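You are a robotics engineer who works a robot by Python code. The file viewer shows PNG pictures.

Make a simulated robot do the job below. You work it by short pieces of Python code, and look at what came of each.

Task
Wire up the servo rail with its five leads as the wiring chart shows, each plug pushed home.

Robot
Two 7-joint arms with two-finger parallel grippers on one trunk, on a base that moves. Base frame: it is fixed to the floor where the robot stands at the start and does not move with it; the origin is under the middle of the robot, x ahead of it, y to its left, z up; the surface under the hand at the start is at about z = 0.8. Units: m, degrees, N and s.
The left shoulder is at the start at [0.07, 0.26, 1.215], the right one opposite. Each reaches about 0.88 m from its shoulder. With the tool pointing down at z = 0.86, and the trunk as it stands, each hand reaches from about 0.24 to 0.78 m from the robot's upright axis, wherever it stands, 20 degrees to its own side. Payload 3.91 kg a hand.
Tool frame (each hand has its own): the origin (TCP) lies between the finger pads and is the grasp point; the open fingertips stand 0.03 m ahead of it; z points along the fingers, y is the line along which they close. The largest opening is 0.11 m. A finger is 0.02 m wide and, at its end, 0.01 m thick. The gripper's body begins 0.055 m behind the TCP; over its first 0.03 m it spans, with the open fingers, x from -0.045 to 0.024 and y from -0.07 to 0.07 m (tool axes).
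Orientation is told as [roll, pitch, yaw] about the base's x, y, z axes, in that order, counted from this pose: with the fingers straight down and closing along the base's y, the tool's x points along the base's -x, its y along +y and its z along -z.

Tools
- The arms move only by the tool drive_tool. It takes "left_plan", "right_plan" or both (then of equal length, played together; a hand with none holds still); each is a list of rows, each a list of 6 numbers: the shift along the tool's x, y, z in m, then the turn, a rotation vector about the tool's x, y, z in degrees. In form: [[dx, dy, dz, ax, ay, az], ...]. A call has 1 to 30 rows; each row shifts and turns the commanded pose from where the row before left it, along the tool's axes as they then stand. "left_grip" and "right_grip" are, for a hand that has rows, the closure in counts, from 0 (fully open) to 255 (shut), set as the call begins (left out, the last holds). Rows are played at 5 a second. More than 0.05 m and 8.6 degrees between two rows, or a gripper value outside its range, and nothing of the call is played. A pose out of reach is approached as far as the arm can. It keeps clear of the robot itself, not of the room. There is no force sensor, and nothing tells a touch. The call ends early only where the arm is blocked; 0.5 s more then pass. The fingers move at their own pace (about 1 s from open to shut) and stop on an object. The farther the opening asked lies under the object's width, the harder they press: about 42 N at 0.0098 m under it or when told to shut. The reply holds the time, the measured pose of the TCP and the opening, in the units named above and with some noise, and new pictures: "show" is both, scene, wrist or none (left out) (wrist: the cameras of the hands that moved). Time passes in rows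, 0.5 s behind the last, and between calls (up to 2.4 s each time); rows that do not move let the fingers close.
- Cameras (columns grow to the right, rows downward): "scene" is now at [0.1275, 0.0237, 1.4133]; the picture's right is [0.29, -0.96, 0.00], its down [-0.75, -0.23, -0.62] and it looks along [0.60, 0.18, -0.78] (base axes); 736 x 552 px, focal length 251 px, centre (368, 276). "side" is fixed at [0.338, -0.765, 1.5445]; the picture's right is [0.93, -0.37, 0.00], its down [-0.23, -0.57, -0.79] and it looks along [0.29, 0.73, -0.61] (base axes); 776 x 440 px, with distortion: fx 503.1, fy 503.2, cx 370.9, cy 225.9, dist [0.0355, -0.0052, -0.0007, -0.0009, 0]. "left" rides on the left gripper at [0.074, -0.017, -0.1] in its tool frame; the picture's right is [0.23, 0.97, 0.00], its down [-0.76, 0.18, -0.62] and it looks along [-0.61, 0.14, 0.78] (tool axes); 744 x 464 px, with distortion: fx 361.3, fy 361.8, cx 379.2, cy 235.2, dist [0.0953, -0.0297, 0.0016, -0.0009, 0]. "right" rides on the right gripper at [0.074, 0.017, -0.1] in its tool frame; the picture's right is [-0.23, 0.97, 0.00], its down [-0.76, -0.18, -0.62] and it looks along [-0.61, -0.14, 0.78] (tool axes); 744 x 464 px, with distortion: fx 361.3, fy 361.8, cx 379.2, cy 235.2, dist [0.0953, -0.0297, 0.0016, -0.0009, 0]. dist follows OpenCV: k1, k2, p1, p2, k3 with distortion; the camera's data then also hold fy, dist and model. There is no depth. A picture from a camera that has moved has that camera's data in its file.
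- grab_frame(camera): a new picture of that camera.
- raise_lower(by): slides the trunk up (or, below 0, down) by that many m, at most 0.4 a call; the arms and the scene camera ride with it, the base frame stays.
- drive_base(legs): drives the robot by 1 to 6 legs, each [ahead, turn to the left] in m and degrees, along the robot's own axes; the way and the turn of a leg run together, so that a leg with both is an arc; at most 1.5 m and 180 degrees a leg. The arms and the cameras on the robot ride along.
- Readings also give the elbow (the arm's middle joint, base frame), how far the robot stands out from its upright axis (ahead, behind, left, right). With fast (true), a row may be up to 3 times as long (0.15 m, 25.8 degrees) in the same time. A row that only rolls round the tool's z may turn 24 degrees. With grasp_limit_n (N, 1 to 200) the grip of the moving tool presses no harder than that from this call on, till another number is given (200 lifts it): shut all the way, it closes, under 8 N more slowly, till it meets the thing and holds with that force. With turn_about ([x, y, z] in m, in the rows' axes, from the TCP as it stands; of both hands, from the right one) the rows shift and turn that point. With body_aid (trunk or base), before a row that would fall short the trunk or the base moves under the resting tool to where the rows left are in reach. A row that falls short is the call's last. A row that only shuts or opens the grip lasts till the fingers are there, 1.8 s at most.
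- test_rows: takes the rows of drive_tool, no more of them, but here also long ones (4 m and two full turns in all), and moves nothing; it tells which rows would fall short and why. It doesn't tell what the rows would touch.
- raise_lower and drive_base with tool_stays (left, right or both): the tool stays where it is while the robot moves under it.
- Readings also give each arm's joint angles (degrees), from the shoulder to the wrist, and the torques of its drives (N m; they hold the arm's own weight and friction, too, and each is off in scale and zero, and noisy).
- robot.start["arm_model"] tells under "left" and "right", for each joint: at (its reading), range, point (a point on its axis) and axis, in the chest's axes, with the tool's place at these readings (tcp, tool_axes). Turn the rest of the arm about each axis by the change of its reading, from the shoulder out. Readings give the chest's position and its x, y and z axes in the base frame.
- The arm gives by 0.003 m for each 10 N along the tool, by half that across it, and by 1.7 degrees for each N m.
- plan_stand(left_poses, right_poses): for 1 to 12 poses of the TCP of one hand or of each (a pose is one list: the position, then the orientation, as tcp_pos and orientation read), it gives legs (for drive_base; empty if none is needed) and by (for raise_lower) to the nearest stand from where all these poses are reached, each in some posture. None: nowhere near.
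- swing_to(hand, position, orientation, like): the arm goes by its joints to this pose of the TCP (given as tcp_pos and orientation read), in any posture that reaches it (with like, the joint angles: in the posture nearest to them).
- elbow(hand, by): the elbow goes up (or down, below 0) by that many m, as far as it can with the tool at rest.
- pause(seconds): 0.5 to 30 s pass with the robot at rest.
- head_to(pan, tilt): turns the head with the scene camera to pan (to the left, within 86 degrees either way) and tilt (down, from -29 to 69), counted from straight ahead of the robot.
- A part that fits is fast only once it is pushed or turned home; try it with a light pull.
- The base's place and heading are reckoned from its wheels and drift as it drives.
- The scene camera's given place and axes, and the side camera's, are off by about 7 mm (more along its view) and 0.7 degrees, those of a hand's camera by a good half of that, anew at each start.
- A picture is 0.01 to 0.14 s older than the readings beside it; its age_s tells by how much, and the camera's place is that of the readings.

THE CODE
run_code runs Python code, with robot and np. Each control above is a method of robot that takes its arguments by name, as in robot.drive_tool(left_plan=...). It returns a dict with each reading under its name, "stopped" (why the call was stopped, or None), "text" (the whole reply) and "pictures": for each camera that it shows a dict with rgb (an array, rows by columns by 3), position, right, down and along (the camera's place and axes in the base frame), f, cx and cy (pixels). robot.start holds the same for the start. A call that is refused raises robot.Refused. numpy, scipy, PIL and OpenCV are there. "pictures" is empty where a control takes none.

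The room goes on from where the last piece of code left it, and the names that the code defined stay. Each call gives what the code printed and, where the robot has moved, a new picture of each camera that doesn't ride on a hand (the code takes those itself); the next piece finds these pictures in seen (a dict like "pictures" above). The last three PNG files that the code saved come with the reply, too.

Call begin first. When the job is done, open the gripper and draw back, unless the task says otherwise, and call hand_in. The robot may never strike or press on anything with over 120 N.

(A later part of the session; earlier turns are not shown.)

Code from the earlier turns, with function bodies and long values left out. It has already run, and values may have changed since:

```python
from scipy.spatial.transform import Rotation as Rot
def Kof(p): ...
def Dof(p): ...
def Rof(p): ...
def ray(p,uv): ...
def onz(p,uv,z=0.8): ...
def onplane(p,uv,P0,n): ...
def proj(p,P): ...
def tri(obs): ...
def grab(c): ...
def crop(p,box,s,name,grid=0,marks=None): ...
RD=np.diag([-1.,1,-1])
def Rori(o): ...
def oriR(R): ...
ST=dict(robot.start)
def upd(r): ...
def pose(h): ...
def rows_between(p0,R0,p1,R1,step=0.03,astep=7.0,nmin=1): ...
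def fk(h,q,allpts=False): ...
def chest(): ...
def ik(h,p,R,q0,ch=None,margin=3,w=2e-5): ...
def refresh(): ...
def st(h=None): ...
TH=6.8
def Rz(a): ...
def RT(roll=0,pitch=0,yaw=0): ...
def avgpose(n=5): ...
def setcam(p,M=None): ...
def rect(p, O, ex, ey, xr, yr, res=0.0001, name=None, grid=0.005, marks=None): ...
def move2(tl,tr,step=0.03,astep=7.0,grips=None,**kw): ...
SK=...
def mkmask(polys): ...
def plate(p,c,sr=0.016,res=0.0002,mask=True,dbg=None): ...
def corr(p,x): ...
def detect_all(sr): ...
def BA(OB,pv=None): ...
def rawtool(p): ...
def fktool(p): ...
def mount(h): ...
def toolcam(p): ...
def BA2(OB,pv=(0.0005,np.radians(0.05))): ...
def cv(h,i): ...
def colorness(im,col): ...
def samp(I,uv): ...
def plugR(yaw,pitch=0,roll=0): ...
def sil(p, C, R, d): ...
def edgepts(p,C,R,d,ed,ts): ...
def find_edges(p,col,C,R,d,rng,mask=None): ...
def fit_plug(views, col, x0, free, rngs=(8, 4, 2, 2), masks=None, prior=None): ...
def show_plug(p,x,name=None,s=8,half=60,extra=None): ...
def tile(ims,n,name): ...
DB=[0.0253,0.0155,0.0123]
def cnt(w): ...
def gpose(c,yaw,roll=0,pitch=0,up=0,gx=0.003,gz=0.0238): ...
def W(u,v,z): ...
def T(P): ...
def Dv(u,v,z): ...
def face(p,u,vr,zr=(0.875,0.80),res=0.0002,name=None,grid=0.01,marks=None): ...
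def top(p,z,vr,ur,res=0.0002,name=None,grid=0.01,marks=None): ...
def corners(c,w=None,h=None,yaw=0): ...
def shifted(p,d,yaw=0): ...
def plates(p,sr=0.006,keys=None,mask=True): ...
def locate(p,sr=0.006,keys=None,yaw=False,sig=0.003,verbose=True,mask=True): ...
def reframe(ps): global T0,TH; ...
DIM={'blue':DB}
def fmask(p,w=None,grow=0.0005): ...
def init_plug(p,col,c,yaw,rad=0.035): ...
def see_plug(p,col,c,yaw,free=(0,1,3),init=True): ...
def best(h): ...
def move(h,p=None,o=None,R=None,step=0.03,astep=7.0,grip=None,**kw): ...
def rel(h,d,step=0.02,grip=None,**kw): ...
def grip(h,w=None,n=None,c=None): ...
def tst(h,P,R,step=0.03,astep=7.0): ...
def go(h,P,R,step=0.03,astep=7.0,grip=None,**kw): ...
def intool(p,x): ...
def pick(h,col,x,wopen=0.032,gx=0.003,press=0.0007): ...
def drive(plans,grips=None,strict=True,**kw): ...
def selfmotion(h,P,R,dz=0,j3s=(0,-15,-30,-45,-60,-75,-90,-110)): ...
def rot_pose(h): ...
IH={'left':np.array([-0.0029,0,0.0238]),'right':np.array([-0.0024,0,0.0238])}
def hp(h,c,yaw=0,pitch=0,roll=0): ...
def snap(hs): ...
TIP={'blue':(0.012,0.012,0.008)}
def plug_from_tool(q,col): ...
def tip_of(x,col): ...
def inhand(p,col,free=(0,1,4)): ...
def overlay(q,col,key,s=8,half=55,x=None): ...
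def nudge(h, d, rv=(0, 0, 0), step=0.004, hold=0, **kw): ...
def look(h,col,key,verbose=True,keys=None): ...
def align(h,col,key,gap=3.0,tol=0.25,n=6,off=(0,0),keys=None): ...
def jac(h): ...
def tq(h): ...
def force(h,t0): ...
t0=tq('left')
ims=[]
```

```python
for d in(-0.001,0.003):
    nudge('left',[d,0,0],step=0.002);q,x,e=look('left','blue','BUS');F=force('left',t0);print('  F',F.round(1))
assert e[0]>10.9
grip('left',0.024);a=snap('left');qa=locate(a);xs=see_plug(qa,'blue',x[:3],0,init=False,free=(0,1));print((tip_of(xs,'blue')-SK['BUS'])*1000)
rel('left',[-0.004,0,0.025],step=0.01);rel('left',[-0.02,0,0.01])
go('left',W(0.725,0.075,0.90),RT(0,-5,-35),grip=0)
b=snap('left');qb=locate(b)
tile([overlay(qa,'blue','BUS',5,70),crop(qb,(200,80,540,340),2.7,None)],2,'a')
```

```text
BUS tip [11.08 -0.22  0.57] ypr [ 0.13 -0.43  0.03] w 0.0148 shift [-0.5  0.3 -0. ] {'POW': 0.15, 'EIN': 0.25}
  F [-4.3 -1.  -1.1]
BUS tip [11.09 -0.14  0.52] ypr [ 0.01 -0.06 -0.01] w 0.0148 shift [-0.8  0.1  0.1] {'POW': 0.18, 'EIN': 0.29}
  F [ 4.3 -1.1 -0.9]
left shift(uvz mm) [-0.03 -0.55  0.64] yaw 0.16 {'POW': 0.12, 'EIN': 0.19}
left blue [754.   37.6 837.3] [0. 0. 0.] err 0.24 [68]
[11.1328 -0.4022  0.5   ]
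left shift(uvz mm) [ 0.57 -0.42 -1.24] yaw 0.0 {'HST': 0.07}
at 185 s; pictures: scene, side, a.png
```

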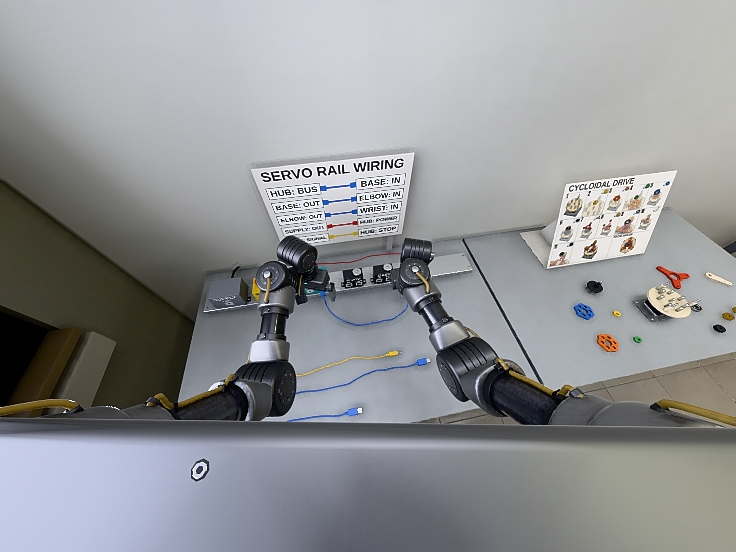

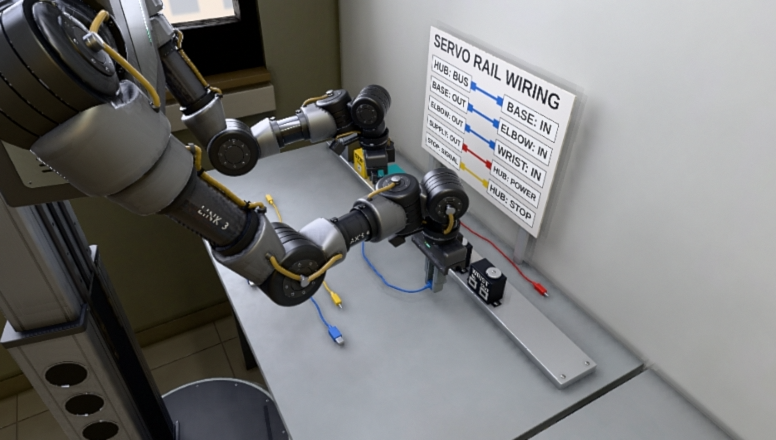

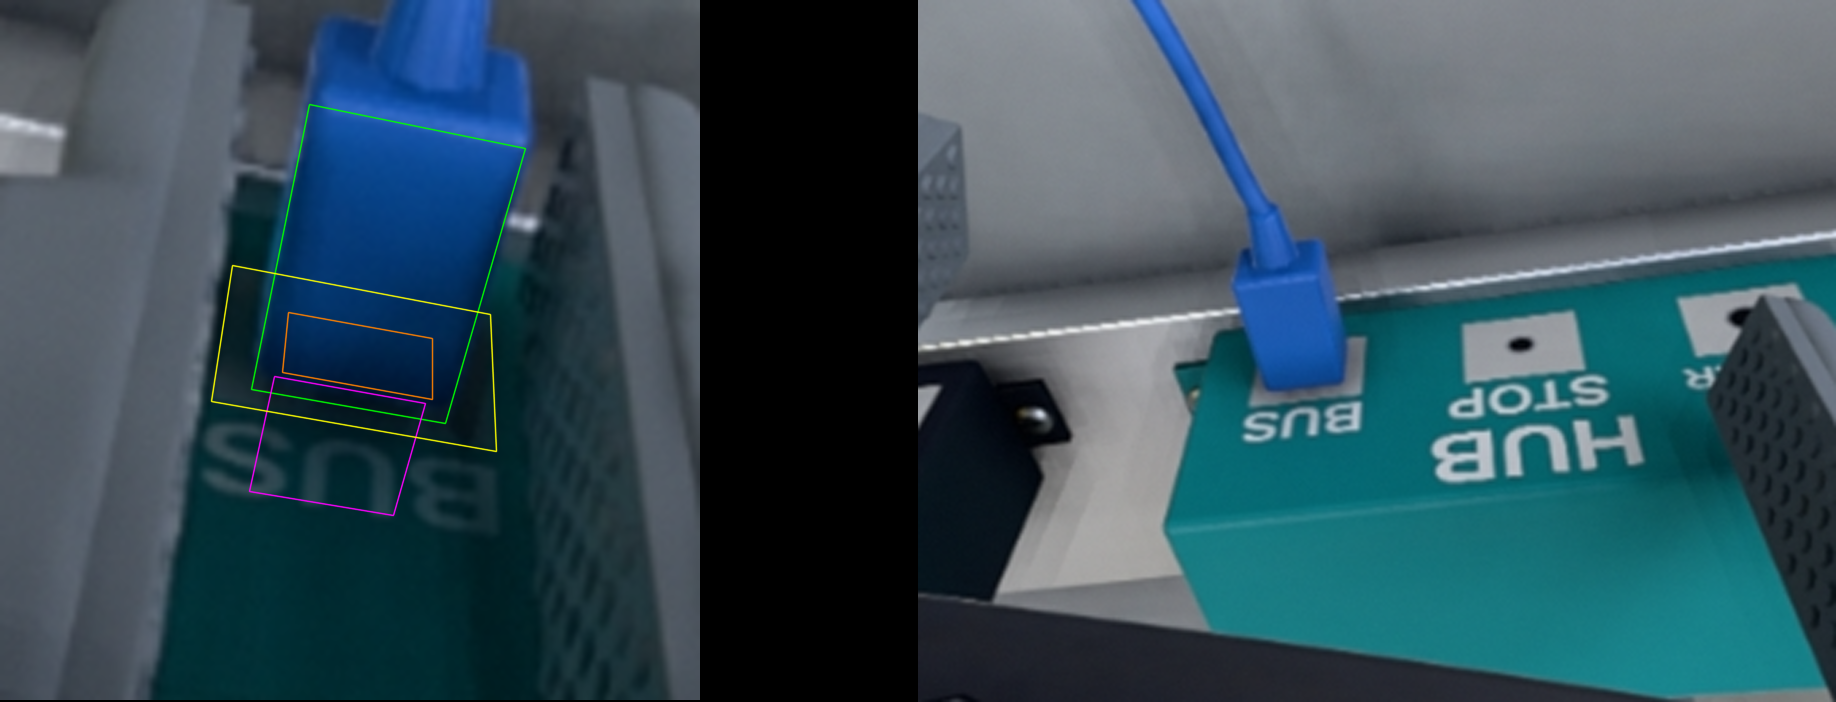

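```python
go('left',W(0.73,0.075,0.945),RT(0,-12,-35),grip=cnt(0.07))
go('left',W(0.78,0.05,0.945),plugR(-90,0,12)@RD,astep=5)
b=snap('left');qb=locate(b) or b;st('left');print(T(qb['position']))
tile([b['rgb'],top(qb,0.842,(0.07,0.0),(0.785,0.73),res=0.0001,grid=0.005)],2,'a')
```

```text
Traceback (most recent call last):
  File "code39", line 2, in <module>
    go('left',W(0.73,0.075,0.945),RT(0,-12,-35),grip=cnt(0.07))
    ~~^^^^^^^^^^^^^^^^^^^^^^^^^^^^^^^^^^^^^^^^^^^^^^^^^^^^^^^^^
  File "code27", line 10, in go
    else: raise RuntimeError(t)
          ^^^^^^^^^^^^^^^^^^^^^
RuntimeError: left hand would fall short: row 1, 2, 3, 4, 5, 6, 7, 8, 9 (row 1: the arm would meet the robot's body; short by 0.006 m and 2.0 degrees; another posture of the arm reaches the last pose; with body_aid the robot looks for a place from which the rows are in reach)
at 185 s; pictures: scene, side
```

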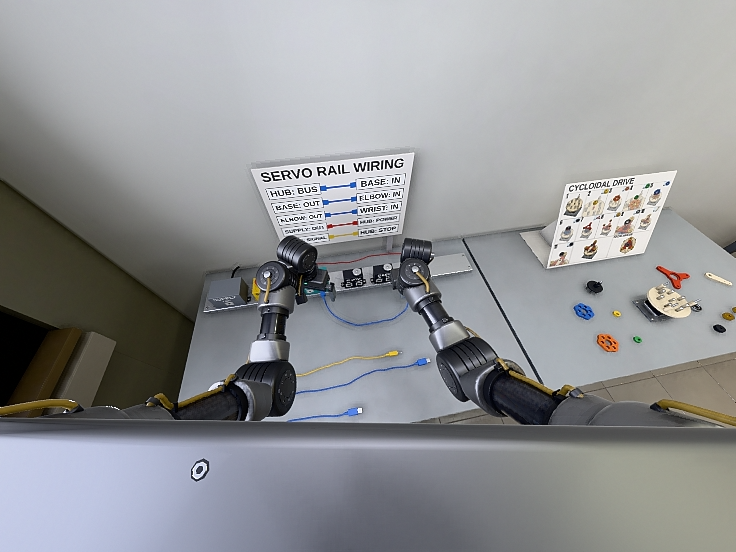

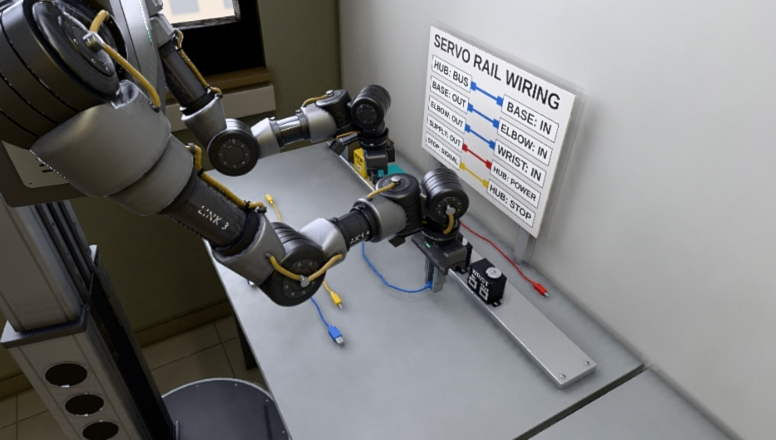

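```python
st()
for P,R in ((W(0.73,0.12,0.945),RT(0,-12,-35)),(W(0.73,0.10,0.93),RT(0,-5,-35)),(W(0.74,0.075,0.94),RT(0,-5,-35)),(W(0.73,0.075,0.945),RT(12,-12,-35))):
    print(tst('left',P,R,0.01,3),ik('left',P,R,np.array(ST['left_joint angles']))[0].round(0))
```

```text
left [0.7147, 0.1454, 0.8979] [-0.5, -3.3, -15.4] w 0.11 q [19.4, -9.9, 4.3, 88.2, -35.2, -106.8, 21.7] el [0.4178, 0.2, 1.0221]
right [0.719, -0.148, 0.8632] [0.1, 0.0, 6.5] w 0.0147 q [26.5, -6.3, -23.0, 70.7, 34.2, -98.9, -21.4] el [0.4235, -0.2026, 1.0424]
left hand would fall short: row 1, 2, 3, 4, 5, 6, 7, 8 (row 1: the arm would meet the robot's body; short by 0.009 m and 2.0 degrees; another posture of the arm reaches the last pose; with body_aid the robot looks for a place from which the rows are in reach) [  18.  -15.   21.  103.  -38. -110.   -6.]
left hand would fall short: row 1, 2, 3, 4, 5, 6 (row 1: the arm would meet the robot's body; short by 0.008 m and 2.0 degrees; another posture of the arm reaches the last pose; with body_aid the robot looks for a place from which the rows are in reach) [  19.  -11.   12.   96.  -33. -112.   -2.]
left hand would fall short: row 1, 2, 3, 4, 5 (row 1: the arm would meet the robot's body; short by 0.009 m and 3.0 degrees; another posture of the arm reaches the last pose; with body_aid the robot looks for a place from which the rows are in reach) [  21.  -11.    7.   94.  -29. -112.   -0.]
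left hand would fall short: row 2, 4, 5, 6, 7 (row 2: the arm would meet the robot's body; short by 0.006 m and 2.0 degrees; another posture of the arm reaches the last pose; with body_aid the robot looks for a place from which the rows are in reach) [  17.   -5.   -3.  101.  -42. -107.   21.]
at 185 s; pictures: scene, side
```

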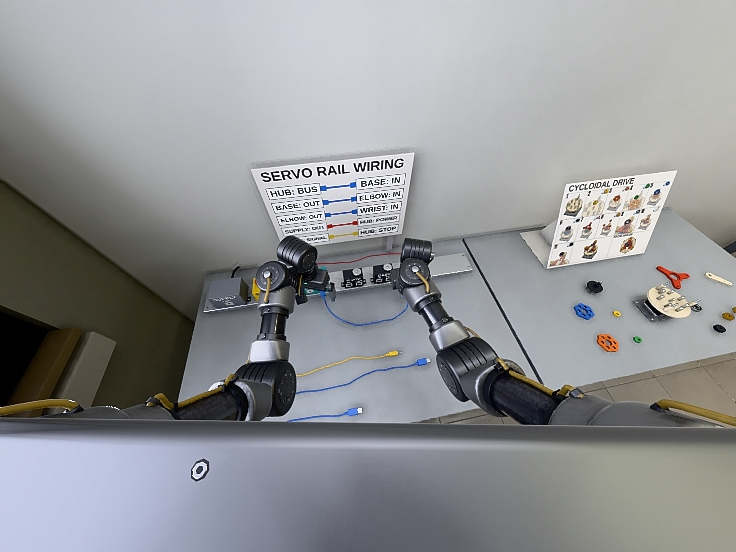

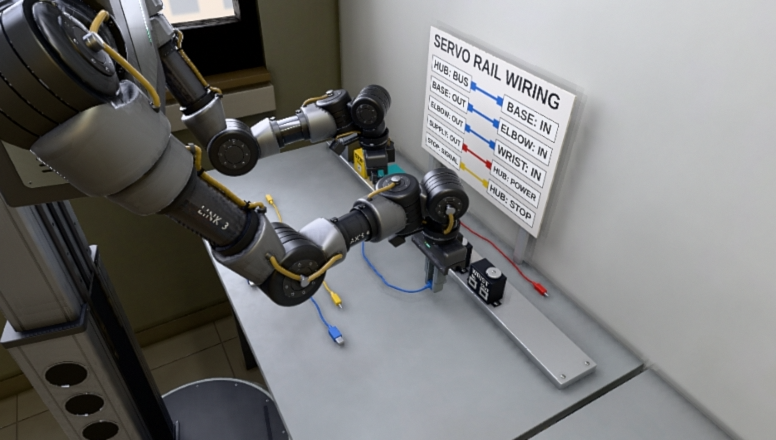

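```python
def arrived(h,P,R,tol=0.005,atol=1.5):
    p,r=pose(h);d=np.linalg.norm(p-P);a=np.degrees(Rot.from_matrix(r.T@R).magnitude())
    if d>tol or a>atol: print(ST['text']);raise RuntimeError('%s not there: %.4f m %.1f deg'%(h,d,a))
def go(h,P,R,step=0.03,astep=7.0,grip=None,**kw):
    for f in(1,0.5,0.25):
        t=tst(h,P,R,step*f,astep*f)
        if t=='every row is in reach':break
    else: raise RuntimeError(t)
    r=move(h,P,R=R,step=step*f,astep=astep*f,grip=grip,**kw);arrived(h,P,R)
    return r
P,R=best('left')
for dd,Rn in (([0,0.03,0],R),([-0.02,0.05,0],RT(0,-3,0)),([0,0,0],RT(0,-3,0)),([0,0,0],RT(10,-3,-22)),([0,0,-0.005],R)):
    print(dd,tst('left',P+Dv(*dd),Rn,0.01,3))
```

```text
[0, 0.03, 0] left hand would fall short: row 1, 2, 3, 4 (row 1: the arm would meet the robot's body; short by 0.007 m and 0.0 degrees; another posture of the arm reaches the last pose; with body_aid the robot looks for a place from which the rows are in reach)
[-0.02, 0.05, 0] every row is in reach
[0, 0, 0] every row is in reach
[0, 0, 0] every row is in reach
[0, 0, -0.005] every row is in reach
at 185 s; pictures: scene, side
```

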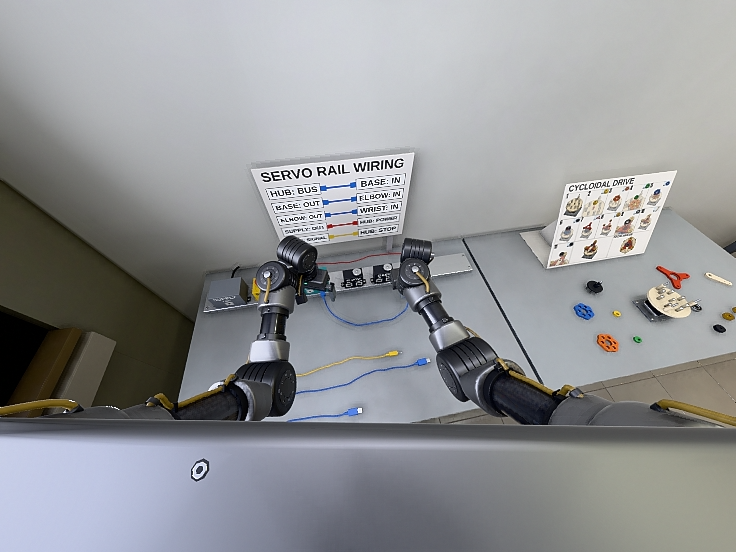

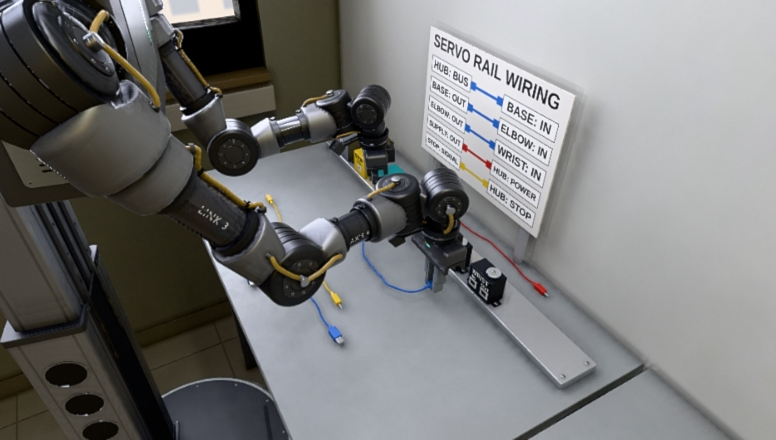

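```python
r=go('left',P+Dv(-0.02,0.05,0),RT(0,-3,0),step=0.01,astep=3);print(r['text'])
r=go('left',W(0.70,0.16,0.90),RT(0,-15,0),step=0.02,astep=4);st('left')
for P1,R1 in ((W(0.73,0.12,0.945),RT(0,-15,0)),(W(0.78,0.08,0.945),plugR(-90,0,15)@RD),(W(0.78,0.10,0.94),plugR(-90,-20,15)@RD)):
    print(tst('left',P1,R1,0.01,4))
```

```text
clock: 187.4
left_tcp_pos: [0.6887, 0.1913, 0.8986]
left_orientation: [0.1, -3.5, 7.0]
left_gripper_width: 0.11
left_joint angles: [14.1, -7.2, 5.0, 96.8, -28.1, -108.9, 34.5]
left_joint torques: [13.85, -2.19, -2.01, 5.79, 0.22, -0.02, -0.14]
left_elbow: [0.3867, 0.2228, 1.0082]
right_tcp_pos: [0.7189, -0.1479, 0.8633]
right_orientation: [0.1, 0.0, 6.5]
right_gripper_width: 0.0147
right_joint angles: [26.5, -6.3, -23.0, 70.7, 34.2, -98.9, -21.4]
right_joint torques: [16.61, -5.3, 0.5, 3.49, -0.01, -0.02, 0.08]
right_elbow: [0.4264, -0.208, 1.0418]
left joints allow a turn about the tool's z of: [10.0, -180.0]
trunk travel left (down, up): [-0.875, 0.065]
robot x, y, heading: [0.1785, 0.0203, -4.5]
stands out: [0.6, 0.284, 0.324, 0.323]
chest position: [0.1786, 0.021, 1.3646]
chest axes: [[0.997, -0.077, 0.0], [0.077, 0.997, -0.0001], [0.0, 0.0001, 1.0]]
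head pan, tilt: [0.1, 55.0]
left [0.6774, 0.2393, 0.9009] [0.1, -14.5, 6.7] w 0.11 q [6.9, -3.1, 7.4, 106.7, -29.8, -100.0, 32.5] el [0.341, 0.2524, 0.9933]
every row is in reach
every row is in reach
left hand would fall short: row 18 (row 18: the arm would meet the robot's body; short by 0.005 m and 4.0 degrees; another posture of the arm reaches the last pose; with body_aid the robot looks for a place from which the rows are in reach)
at 188 s; pictures: scene, side
```

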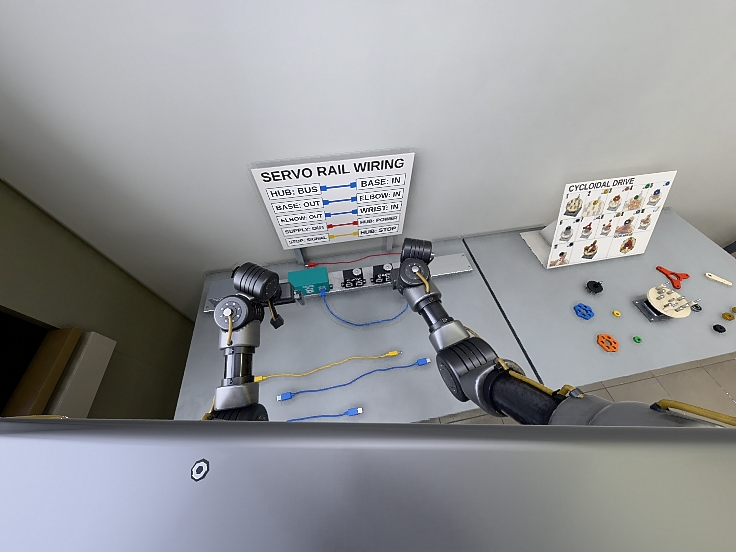

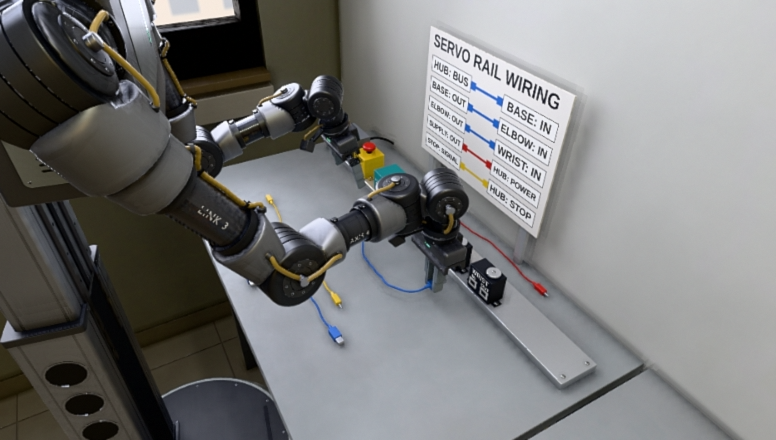

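```python
go('left',W(0.73,0.12,0.945),RT(0,-18,0),step=0.015,grip=cnt(0.07))
go('left',W(0.785,0.06,0.945),plugR(-90,0,16)@RD,step=0.01,astep=4)
b=snap('left');qb=locate(b) or b;st('left');print(T(qb['position']))
tile([b['rgb'],top(qb,0.842,(0.07,0.0),(0.785,0.73),res=0.0001,grid=0.005)],2,'a')
```

```text
Traceback (most recent call last):
  File "code43", line 3, in <module>
    go('left',W(0.785,0.06,0.945),plugR(-90,0,16)@RD,step=0.01,astep=4)
    ~~^^^^^^^^^^^^^^^^^^^^^^^^^^^^^^^^^^^^^^^^^^^^^^^^^^^^^^^^^^^^^^^^^
  File "code41", line 9, in go
    else: raise RuntimeError(t)
          ^^^^^^^^^^^^^^^^^^^^^
RuntimeError: left hand would fall short: row 15, 16, 18, 19, 21, 23, 24, 25, 26, 27, 29, 30 (row 15: the arm would meet the robot's body; short by 0.003 m and 3.0 degrees; another posture of the arm reaches the last pose; with body_aid the robot looks for a place from which the rows are in reach)
at 190 s; pictures: scene, side
```

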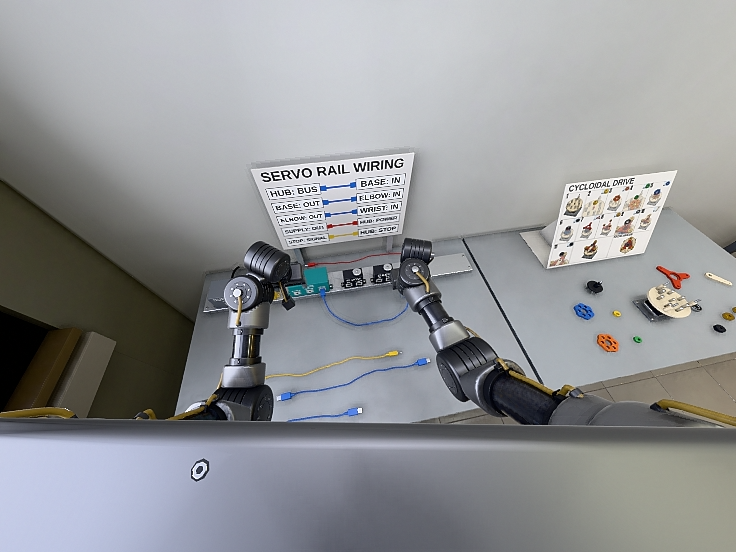

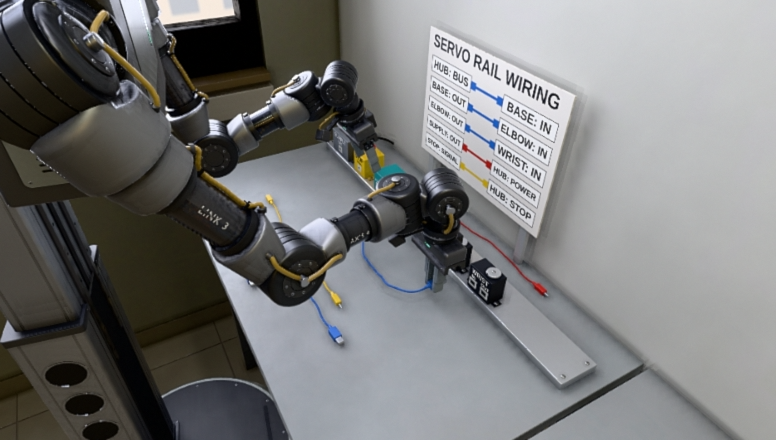

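```python
def lean(yaw,fw,side=0): # fingers lean forward by fw and to the left by side, whatever the yaw
    return Rz(TH)@Rot.from_euler('y',-fw,degrees=True).as_matrix()@Rot.from_euler('x',side,degrees=True).as_matrix()@Rz(yaw)@RD
go('left',W(0.76,0.10,0.945),lean(0,30),step=0.015,astep=4)
go('left',W(0.77,0.08,0.945),lean(-90,30),step=0.015,astep=6)
go('left',W(0.79,0.06,0.945),lean(-90,16),step=0.01,astep=4)
b=snap('left');qb=locate(b) or b;st('left');print(T(qb['position']))
tile([b['rgb'],top(qb,0.842,(0.07,0.0),(0.785,0.73),res=0.0001,grid=0.005)],2,'a')
```

```text
no plate
left [0.7763, 0.1537, 0.9456] [16.5, 0.0, -83.4] w 0.0699 q [28.4, -7.1, 6.3, 83.6, -66.6, -102.3, -18.0] el [0.4698, 0.2156, 1.0484]
[0.7507 0.1316 1.03  ]
at 196 s; pictures: scene, side, a.png
```

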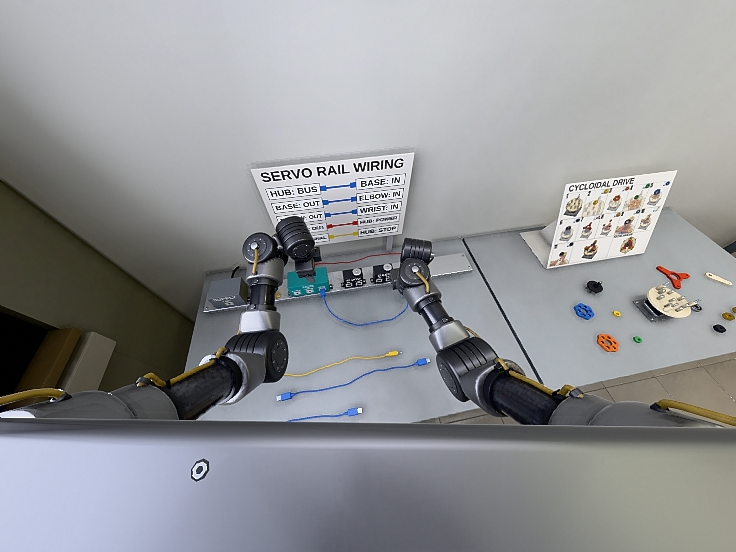

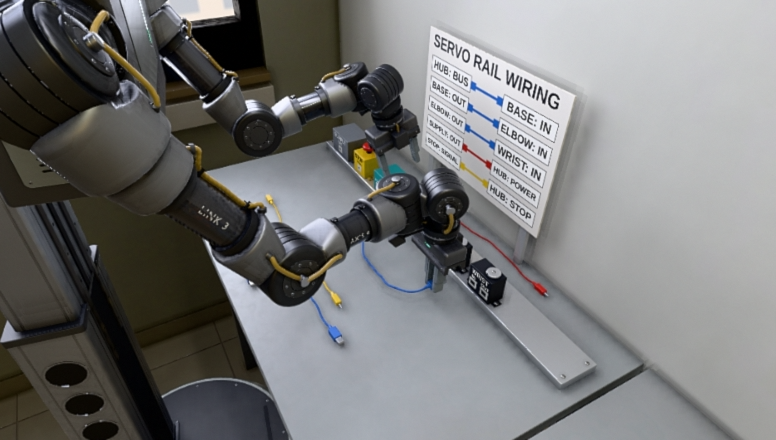

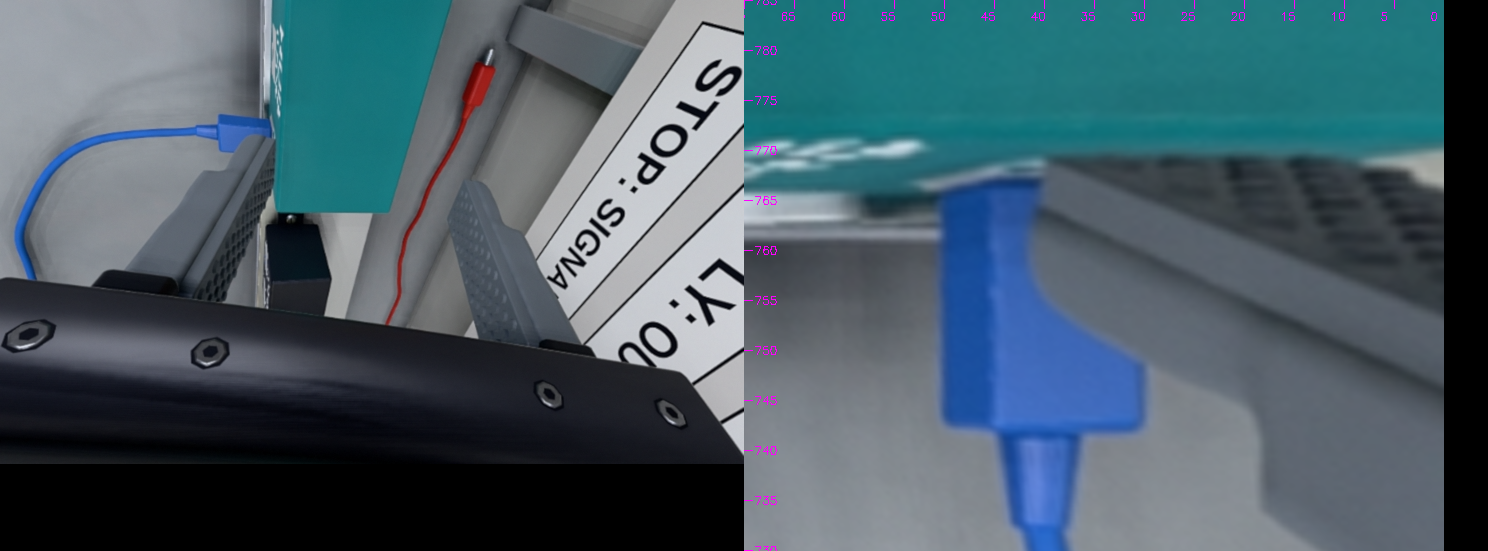

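```python
grip('left',0.11);b=snap('left');VR1=b
xs,e,n=fit_plug([b],'blue',[0.7545,0.038,0.8368,0,0,0]+DB,(0,1),masks=[fmask(b)]);print(xs,e,n)
tile([crop(b,(190,80,310,180),6,None),top(b,0.842,(0.07,0.0),(0.785,0.73),res=0.0001,grid=0.005)],2,'a')
```

```text
[0.7544 0.0378 0.8368 0.     0.     0.     0.0253 0.0155 0.0123] 0.14362710632715517 [57]
at 198 s; pictures: scene, side, a.png
```

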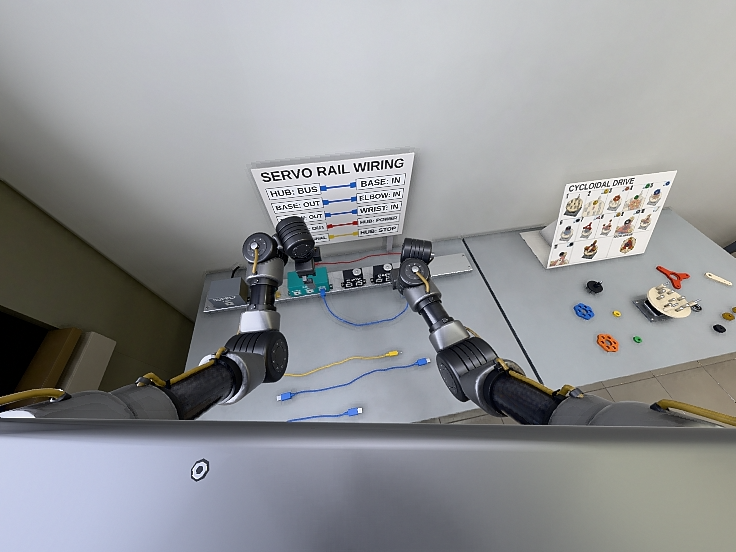

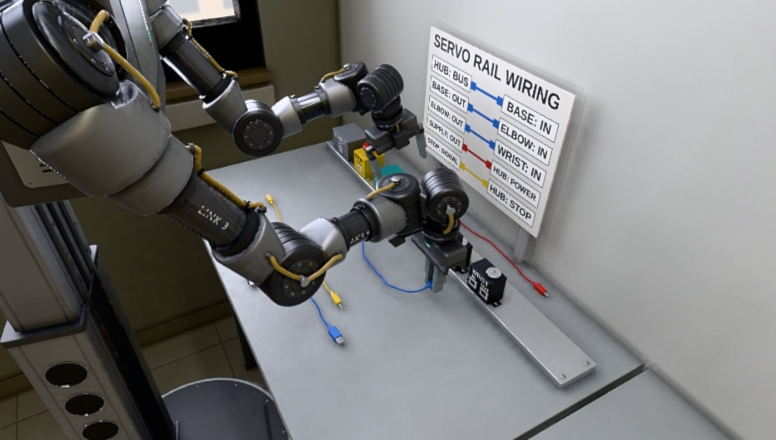

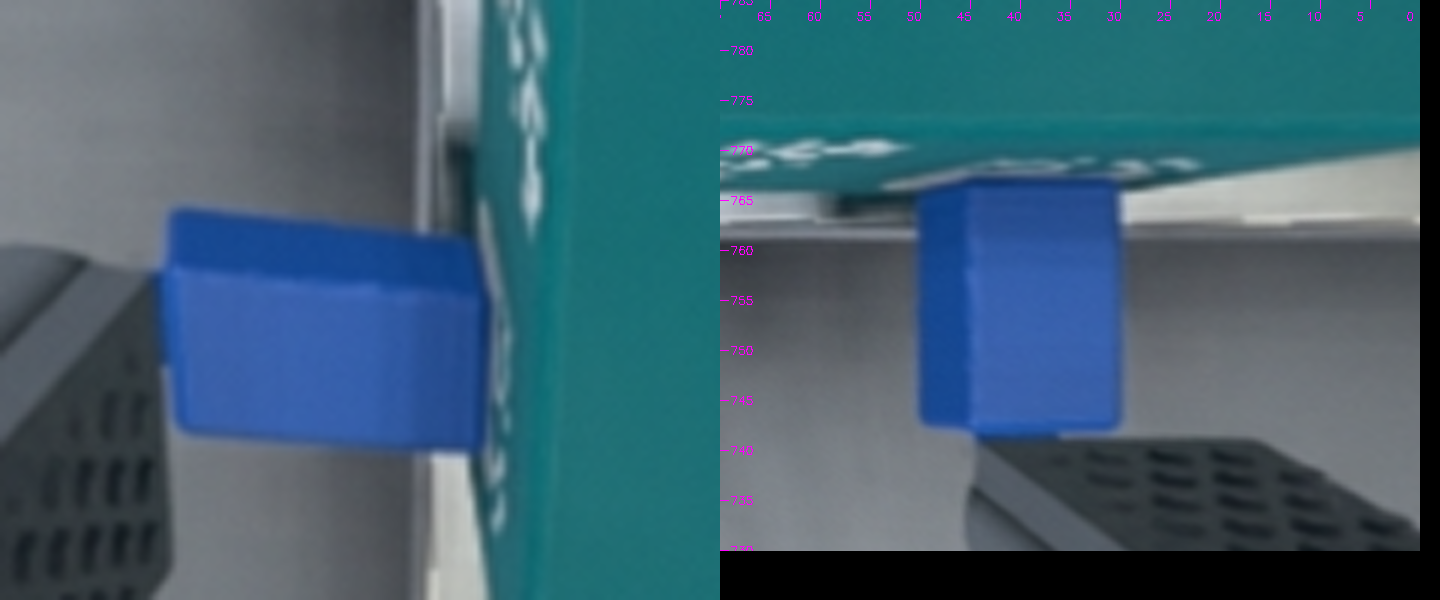

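```python
go('left',W(0.76,0.12,0.95),lean(-90,30),step=0.015,astep=4)
go('left',W(0.70,0.22,0.94),lean(0,30),step=0.015,astep=6)
def align(h,col,key,gap=2.5,tol=0.3,n=8,off=(0,0.2),keys=None,gain=0.65):
    for i in range(n):
        q,x,e=look(h,col,key,keys=keys);d=np.array([-gap-e[0],off[0]-e[1],off[1]-e[2]])
        if np.abs(d[1:]).max()<tol and abs(d[0])<1 and np.abs(x[3:6]).max()<0.5: break
        if i==n-1: break
        rv=-np.array([x[5],x[4],x[3]]);rv[np.abs(rv)<0.25]=0
        d=np.where(np.abs(d)>2,d-np.sign(d)*0.5,d*gain)
        nudge(h,d/1000,rv,step=0.008)
    return q,x,e
go('right',*hp('right',[0.715,-0.17,0.845]),step=0.015)
go('right',*hp('right',[0.73,SK['BIN'][1],0.837]),step=0.01)
q,x,e=align('right','blue','BIN');inhand(q,'blue',(0,4));st('right')
tile([overlay(q,'blue','BIN',6,70),q['rgb']],2,'a')
```

```text
BIN tip [-15.23   1.32   0.55] ypr [0.36 0.03 0.19] w 0.0147 shift [ 0.   0.6 -0.5] {'EIN': 0.09, 'EOUT': 0.07, 'WIN': 0.35, 'WOUT': 0.18}
BIN tip [-3.57  0.89 -0.9 ] ypr [-0.16  0.02  0.15] w 0.0147 shift [ 0.4  1.4 -0.6] {'EIN': 0.06, 'EOUT': 0.04, 'WIN': 0.38, 'WOUT': 0.25}
BIN tip [-1.32  0.82 -0.2 ] ypr [-0.23  0.1   0.05] w 0.0147 shift [ 0.3  1.6 -0.1] {'EIN': 0.13, 'EOUT': 0.1, 'WIN': 0.5, 'WOUT': 0.22}
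BIN tip [-2.65 -1.15  0.63] ypr [-0.19  0.01  0.11] w 0.0147 shift [ 0.6  0.7 -0.9] {'EIN': 0.05, 'EOUT': 0.04, 'WIN': 0.38, 'WOUT': 0.26}
BIN tip [-3.09  0.08  0.37] ypr [-0.14 -0.03  0.19] w 0.0147 shift [-0.4  0.9  0.4] {'EIN': 0.09, 'EOUT': 0.07, 'WIN': 0.35, 'WOUT': 0.22}
 in hand [-2.47  0.   23.8 ] [-0.  -0.3  0. ] 0.03 [12]
right [0.7524, -0.0705, 0.86] [0.2, 0.1, 6.5] w 0.0147 q [32.7, -12.9, -19.0, 56.6, 2.0, -91.5, 9.9] el [0.4581, -0.1664, 1.0719]
at 211 s; pictures: scene, side, a.png
```

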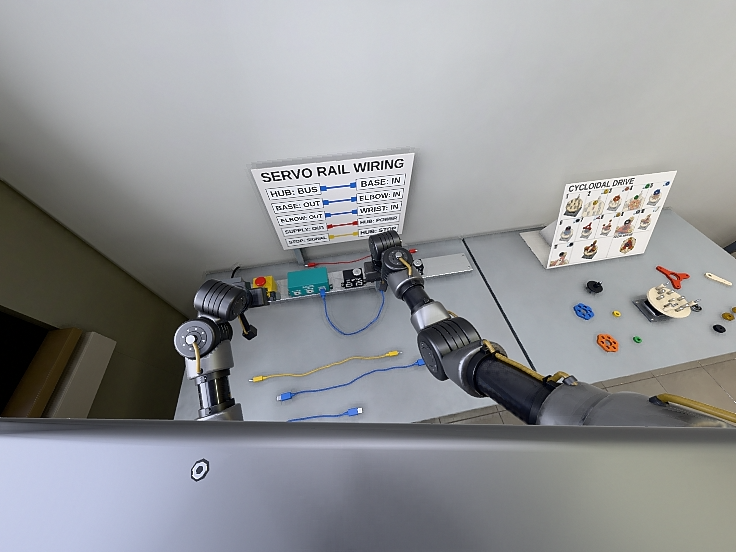

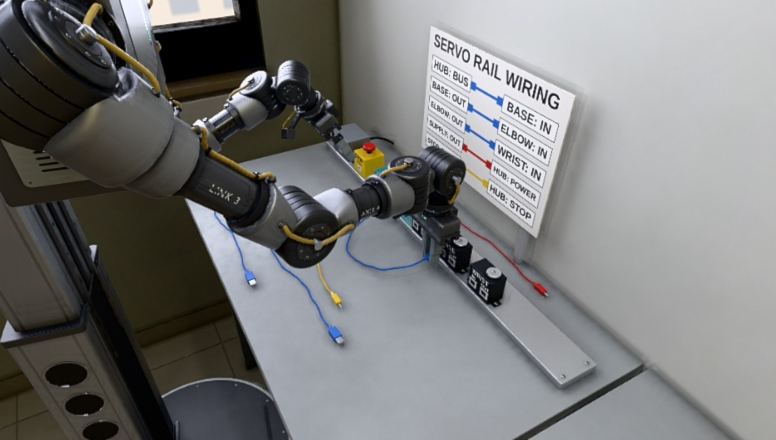

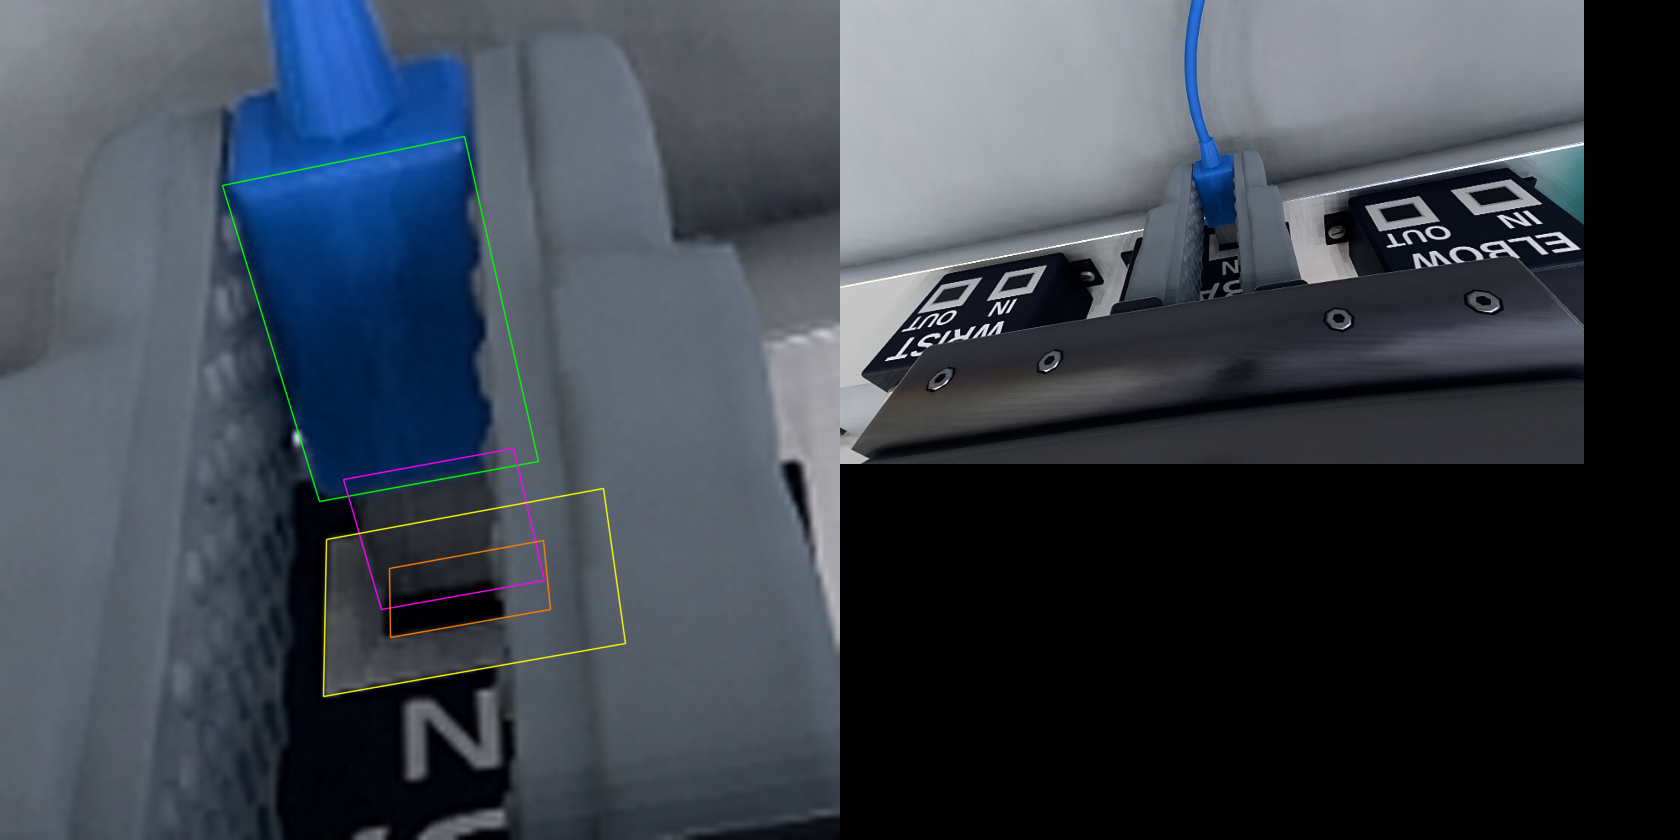

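```python
def push(h,col,key,home=11.0,fmax=23,off=(0,0.3),keys=None):
    t0=np.zeros(7)
    for i in range(3): refresh();t0+=tq(h)/3
    q,x,e=look(h,col,key,verbose=False,keys=keys);log=[];ims=[]
    for i in range(18):
        d=0.002 if e[0]<1.0 or e[0]>home-2 else 0.003
        cv_,cz=(off[0]-e[1],off[1]-e[2]) if e[0]<0.3 else (0,0)
        nudge(h,[d,cv_*0.0005,cz*0.0005],step=0.001);prev=e[0]
        q,x,e=look(h,col,key,verbose=False,keys=keys);F=force(h,t0);print(key,'tip',e.round(2),'F',F.round(1),'pitch',x[4].round(2))
        if e[0]<3 and F[0]>11:
            print('blocked at the mouth');nudge(h,[-0.007,0,0]);return False,t0,q
        if F[0]>fmax and e[0]-prev<0.25: break
        if F[0]>fmax+10: break
    inhand(q,col,(0,));return e[0]>home-0.8,t0,q
def tug(h,col,key,t0,keys=None,pull=-3.5):
    q,x,e0=look(h,col,key,verbose=False,keys=keys);F=force(h,t0)
    for i in range(8):
        d=-max(0.0008,min(0.006,(F[0]-pull)/3.2/1000*0.8));nudge(h,[d,0,0],step=0.002)
        q,x,e=look(h,col,key,verbose=False,keys=keys);F=force(h,t0);print('  pull: tip',e.round(2),'F',F.round(1))
        if F[0]<pull or e[0]<e0[0]-0.6: break
    held=e[0]>e0[0]-0.6
    nudge(h,[0.003,0,0],step=0.001);q,x,e=look(h,col,key,verbose=False,keys=keys);print('  held',held,'tip',e.round(2),'F',force(h,t0).round(1))
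    return held and e[0]>e0[0]-0.4,q,x
IH['right'][0]=-0.0024
ok,t0,q=push('right','blue','BIN');print(ok)
if ok: ok,q,x=tug('right','blue','BIN',t0)
tile([overlay(q,'blue','BIN',6,70)],1,'a')
```

```text
BIN tip [-0.7   0.62  0.98] F [ 1.   0.3 -0.4] pitch 0.05
BIN tip [1.06 0.18 1.29] F [ 2.1  0.1 -0. ] pitch 0.09
BIN tip [ 4.51 -0.08  1.28] F [ 2.8 -0.1  0.2] pitch 0.17
BIN tip [ 5.31 -0.09  1.21] F [ 5.4 -0.9  0.1] pitch 0.3
BIN tip [6.79 0.02 1.16] F [ 8.8 -0.1  0.1] pitch 0.57
BIN tip [10.92  0.24  1.1 ] F [ 7.6 -0.2 -0.7] pitch 0.31
BIN tip [11.    0.23  1.06] F [10.8 -0.6 -1.1] pitch 0.63
BIN tip [10.97  0.09  1.17] F [14.  -1.4  0.1] pitch 0.76
BIN tip [11.08  0.2   1.05] F [17.7 -2.7 -1.5] pitch 0.97
BIN tip [11.08  0.13  1.03] F [21.2 -1.2 -0.9] pitch 1.38
BIN tip [11.13  0.17  1.02] F [23.5 -2.1 -0.8] pitch 1.4
 in hand [-2.44  0.   23.8 ] [-0.  0. -0.] 0.02 [3]
True
  pull: tip [11.14  0.24  1.03] F [14.4  1.1  0.5]
  pull: tip [11.06  0.19  1.1 ] F [5.7 1.2 0.8]
  pull: tip [11.14  0.4   0.96] F [1.2 0.5 0.5]
  pull: tip [11.01  0.26  1.09] F [-2.1  0.7  0.1]
  pull: tip [10.9   0.14  1.18] F [-3.5  1.3 -0.3]
  pull: tip [10.9   0.14  1.18] F [-3.6  1.2 -0.2]
  held True tip [10.93  0.24  1.12] F [-1.8  0.8  1.4]
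at 236 s; pictures: scene, side, a.png
```

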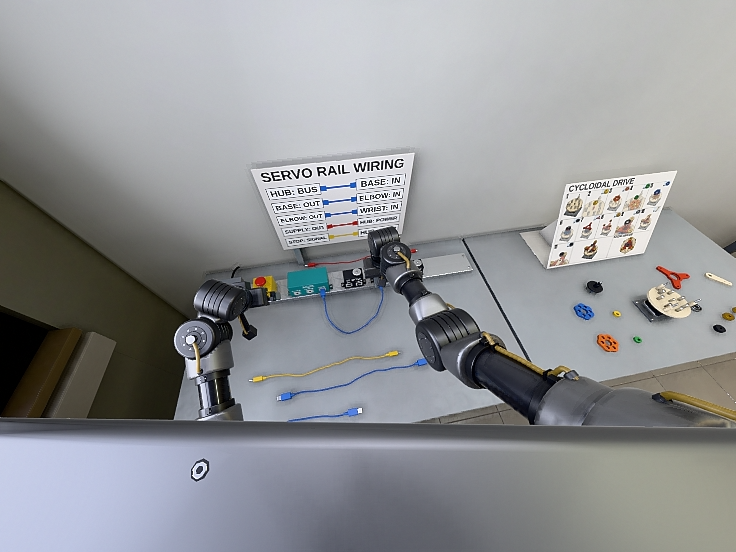

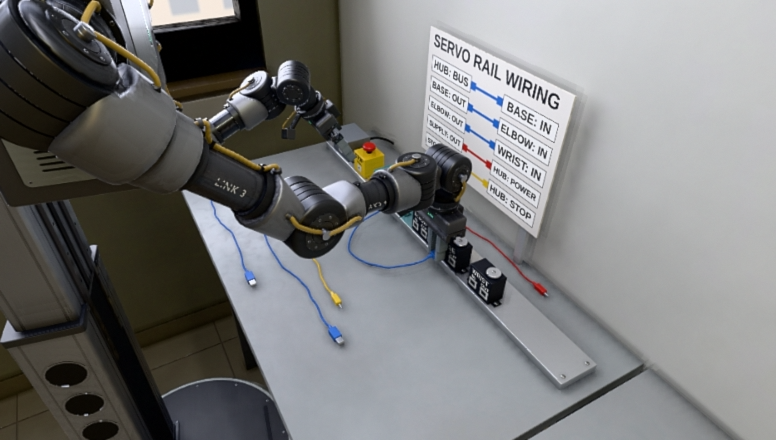

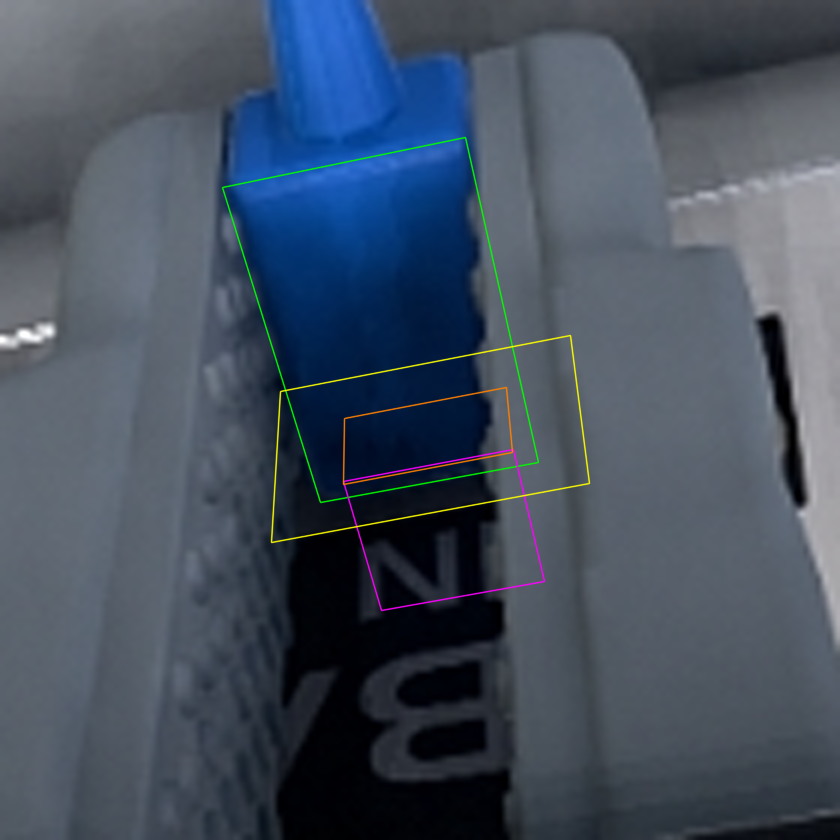

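```python
def release(h,col,key,t0,w=None,keys=None):
    for i in range(4):
        F=force(h,t0)
        if F[0]>5: break
        nudge(h,[0.002,0,0],step=0.001)
    q,x,e=look(h,col,key,verbose=False,keys=keys);print('  last push: tip',e.round(2),'F',force(h,t0).round(1))
    nudge(h,[-0.0012,0,0])
    grip(h,w or DIM[col][1]+0.0065);a=snap(h);qa=locate(a,verbose=False,keys=keys)
    xs=see_plug(qa,col,x[:3],0,init=False,free=(0,));print('  released tip',((tip_of(xs,col)-SK[key])*1000).round(2))
    rel(h,[-0.002,0,0.022],step=0.008);rel(h,[-0.03,0,0.012]);return qa
qa=release('right','blue','BIN',t0)
S=grab('scene');D=grab('side')
print([T(onz(D,uv,0.8066)).round(3) for uv in((205,185),(252,280),(255,220),(337,338),(270,201),(337,300))])
go('right',W(0.62,-0.22,0.89),lean(0,10),step=0.02)
go('right',*gpose([0.483,-0.225,0.8066],-90,up=0.045),step=0.02,grip=cnt(0.04))
b=snap('right');xr=see_plug(b,'blue',[0.483,-0.225,0.8066],-90);st('right')
tile([b['rgb'],show_plug(b,xr,s=4,extra=TIP['blue'])],2,'a')
```

```text
last push: tip [10.91  0.07  1.17] F [10.  -0.1 -0.3]
right blue [ 754.9 -156.3  838. ] [0. 0. 0.] err 0.53 [37]
  released tip [11.62  0.11  1.44]
[array([0.395, 0.399, 0.807]), array([ 0.39 , -0.009,  0.807]), array([0.462, 0.188, 0.807]), array([ 0.48 , -0.233,  0.807]), array([0.521, 0.247, 0.807]), array([ 0.522, -0.146,  0.807])]
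right blue [ 480.6 -227.2  806.6] [-87.2   0.    0. ] err 0.19 [83]
right [0.5089, -0.1675, 0.8747] [-0.1, 0.1, -82.8] w 0.0397 q [-0.2, 11.6, -35.8, 116.0, 27.0, -111.2, 89.5] el [0.2453, -0.3022, 0.9915]
at 248 s; pictures: scene, side, a.png
```

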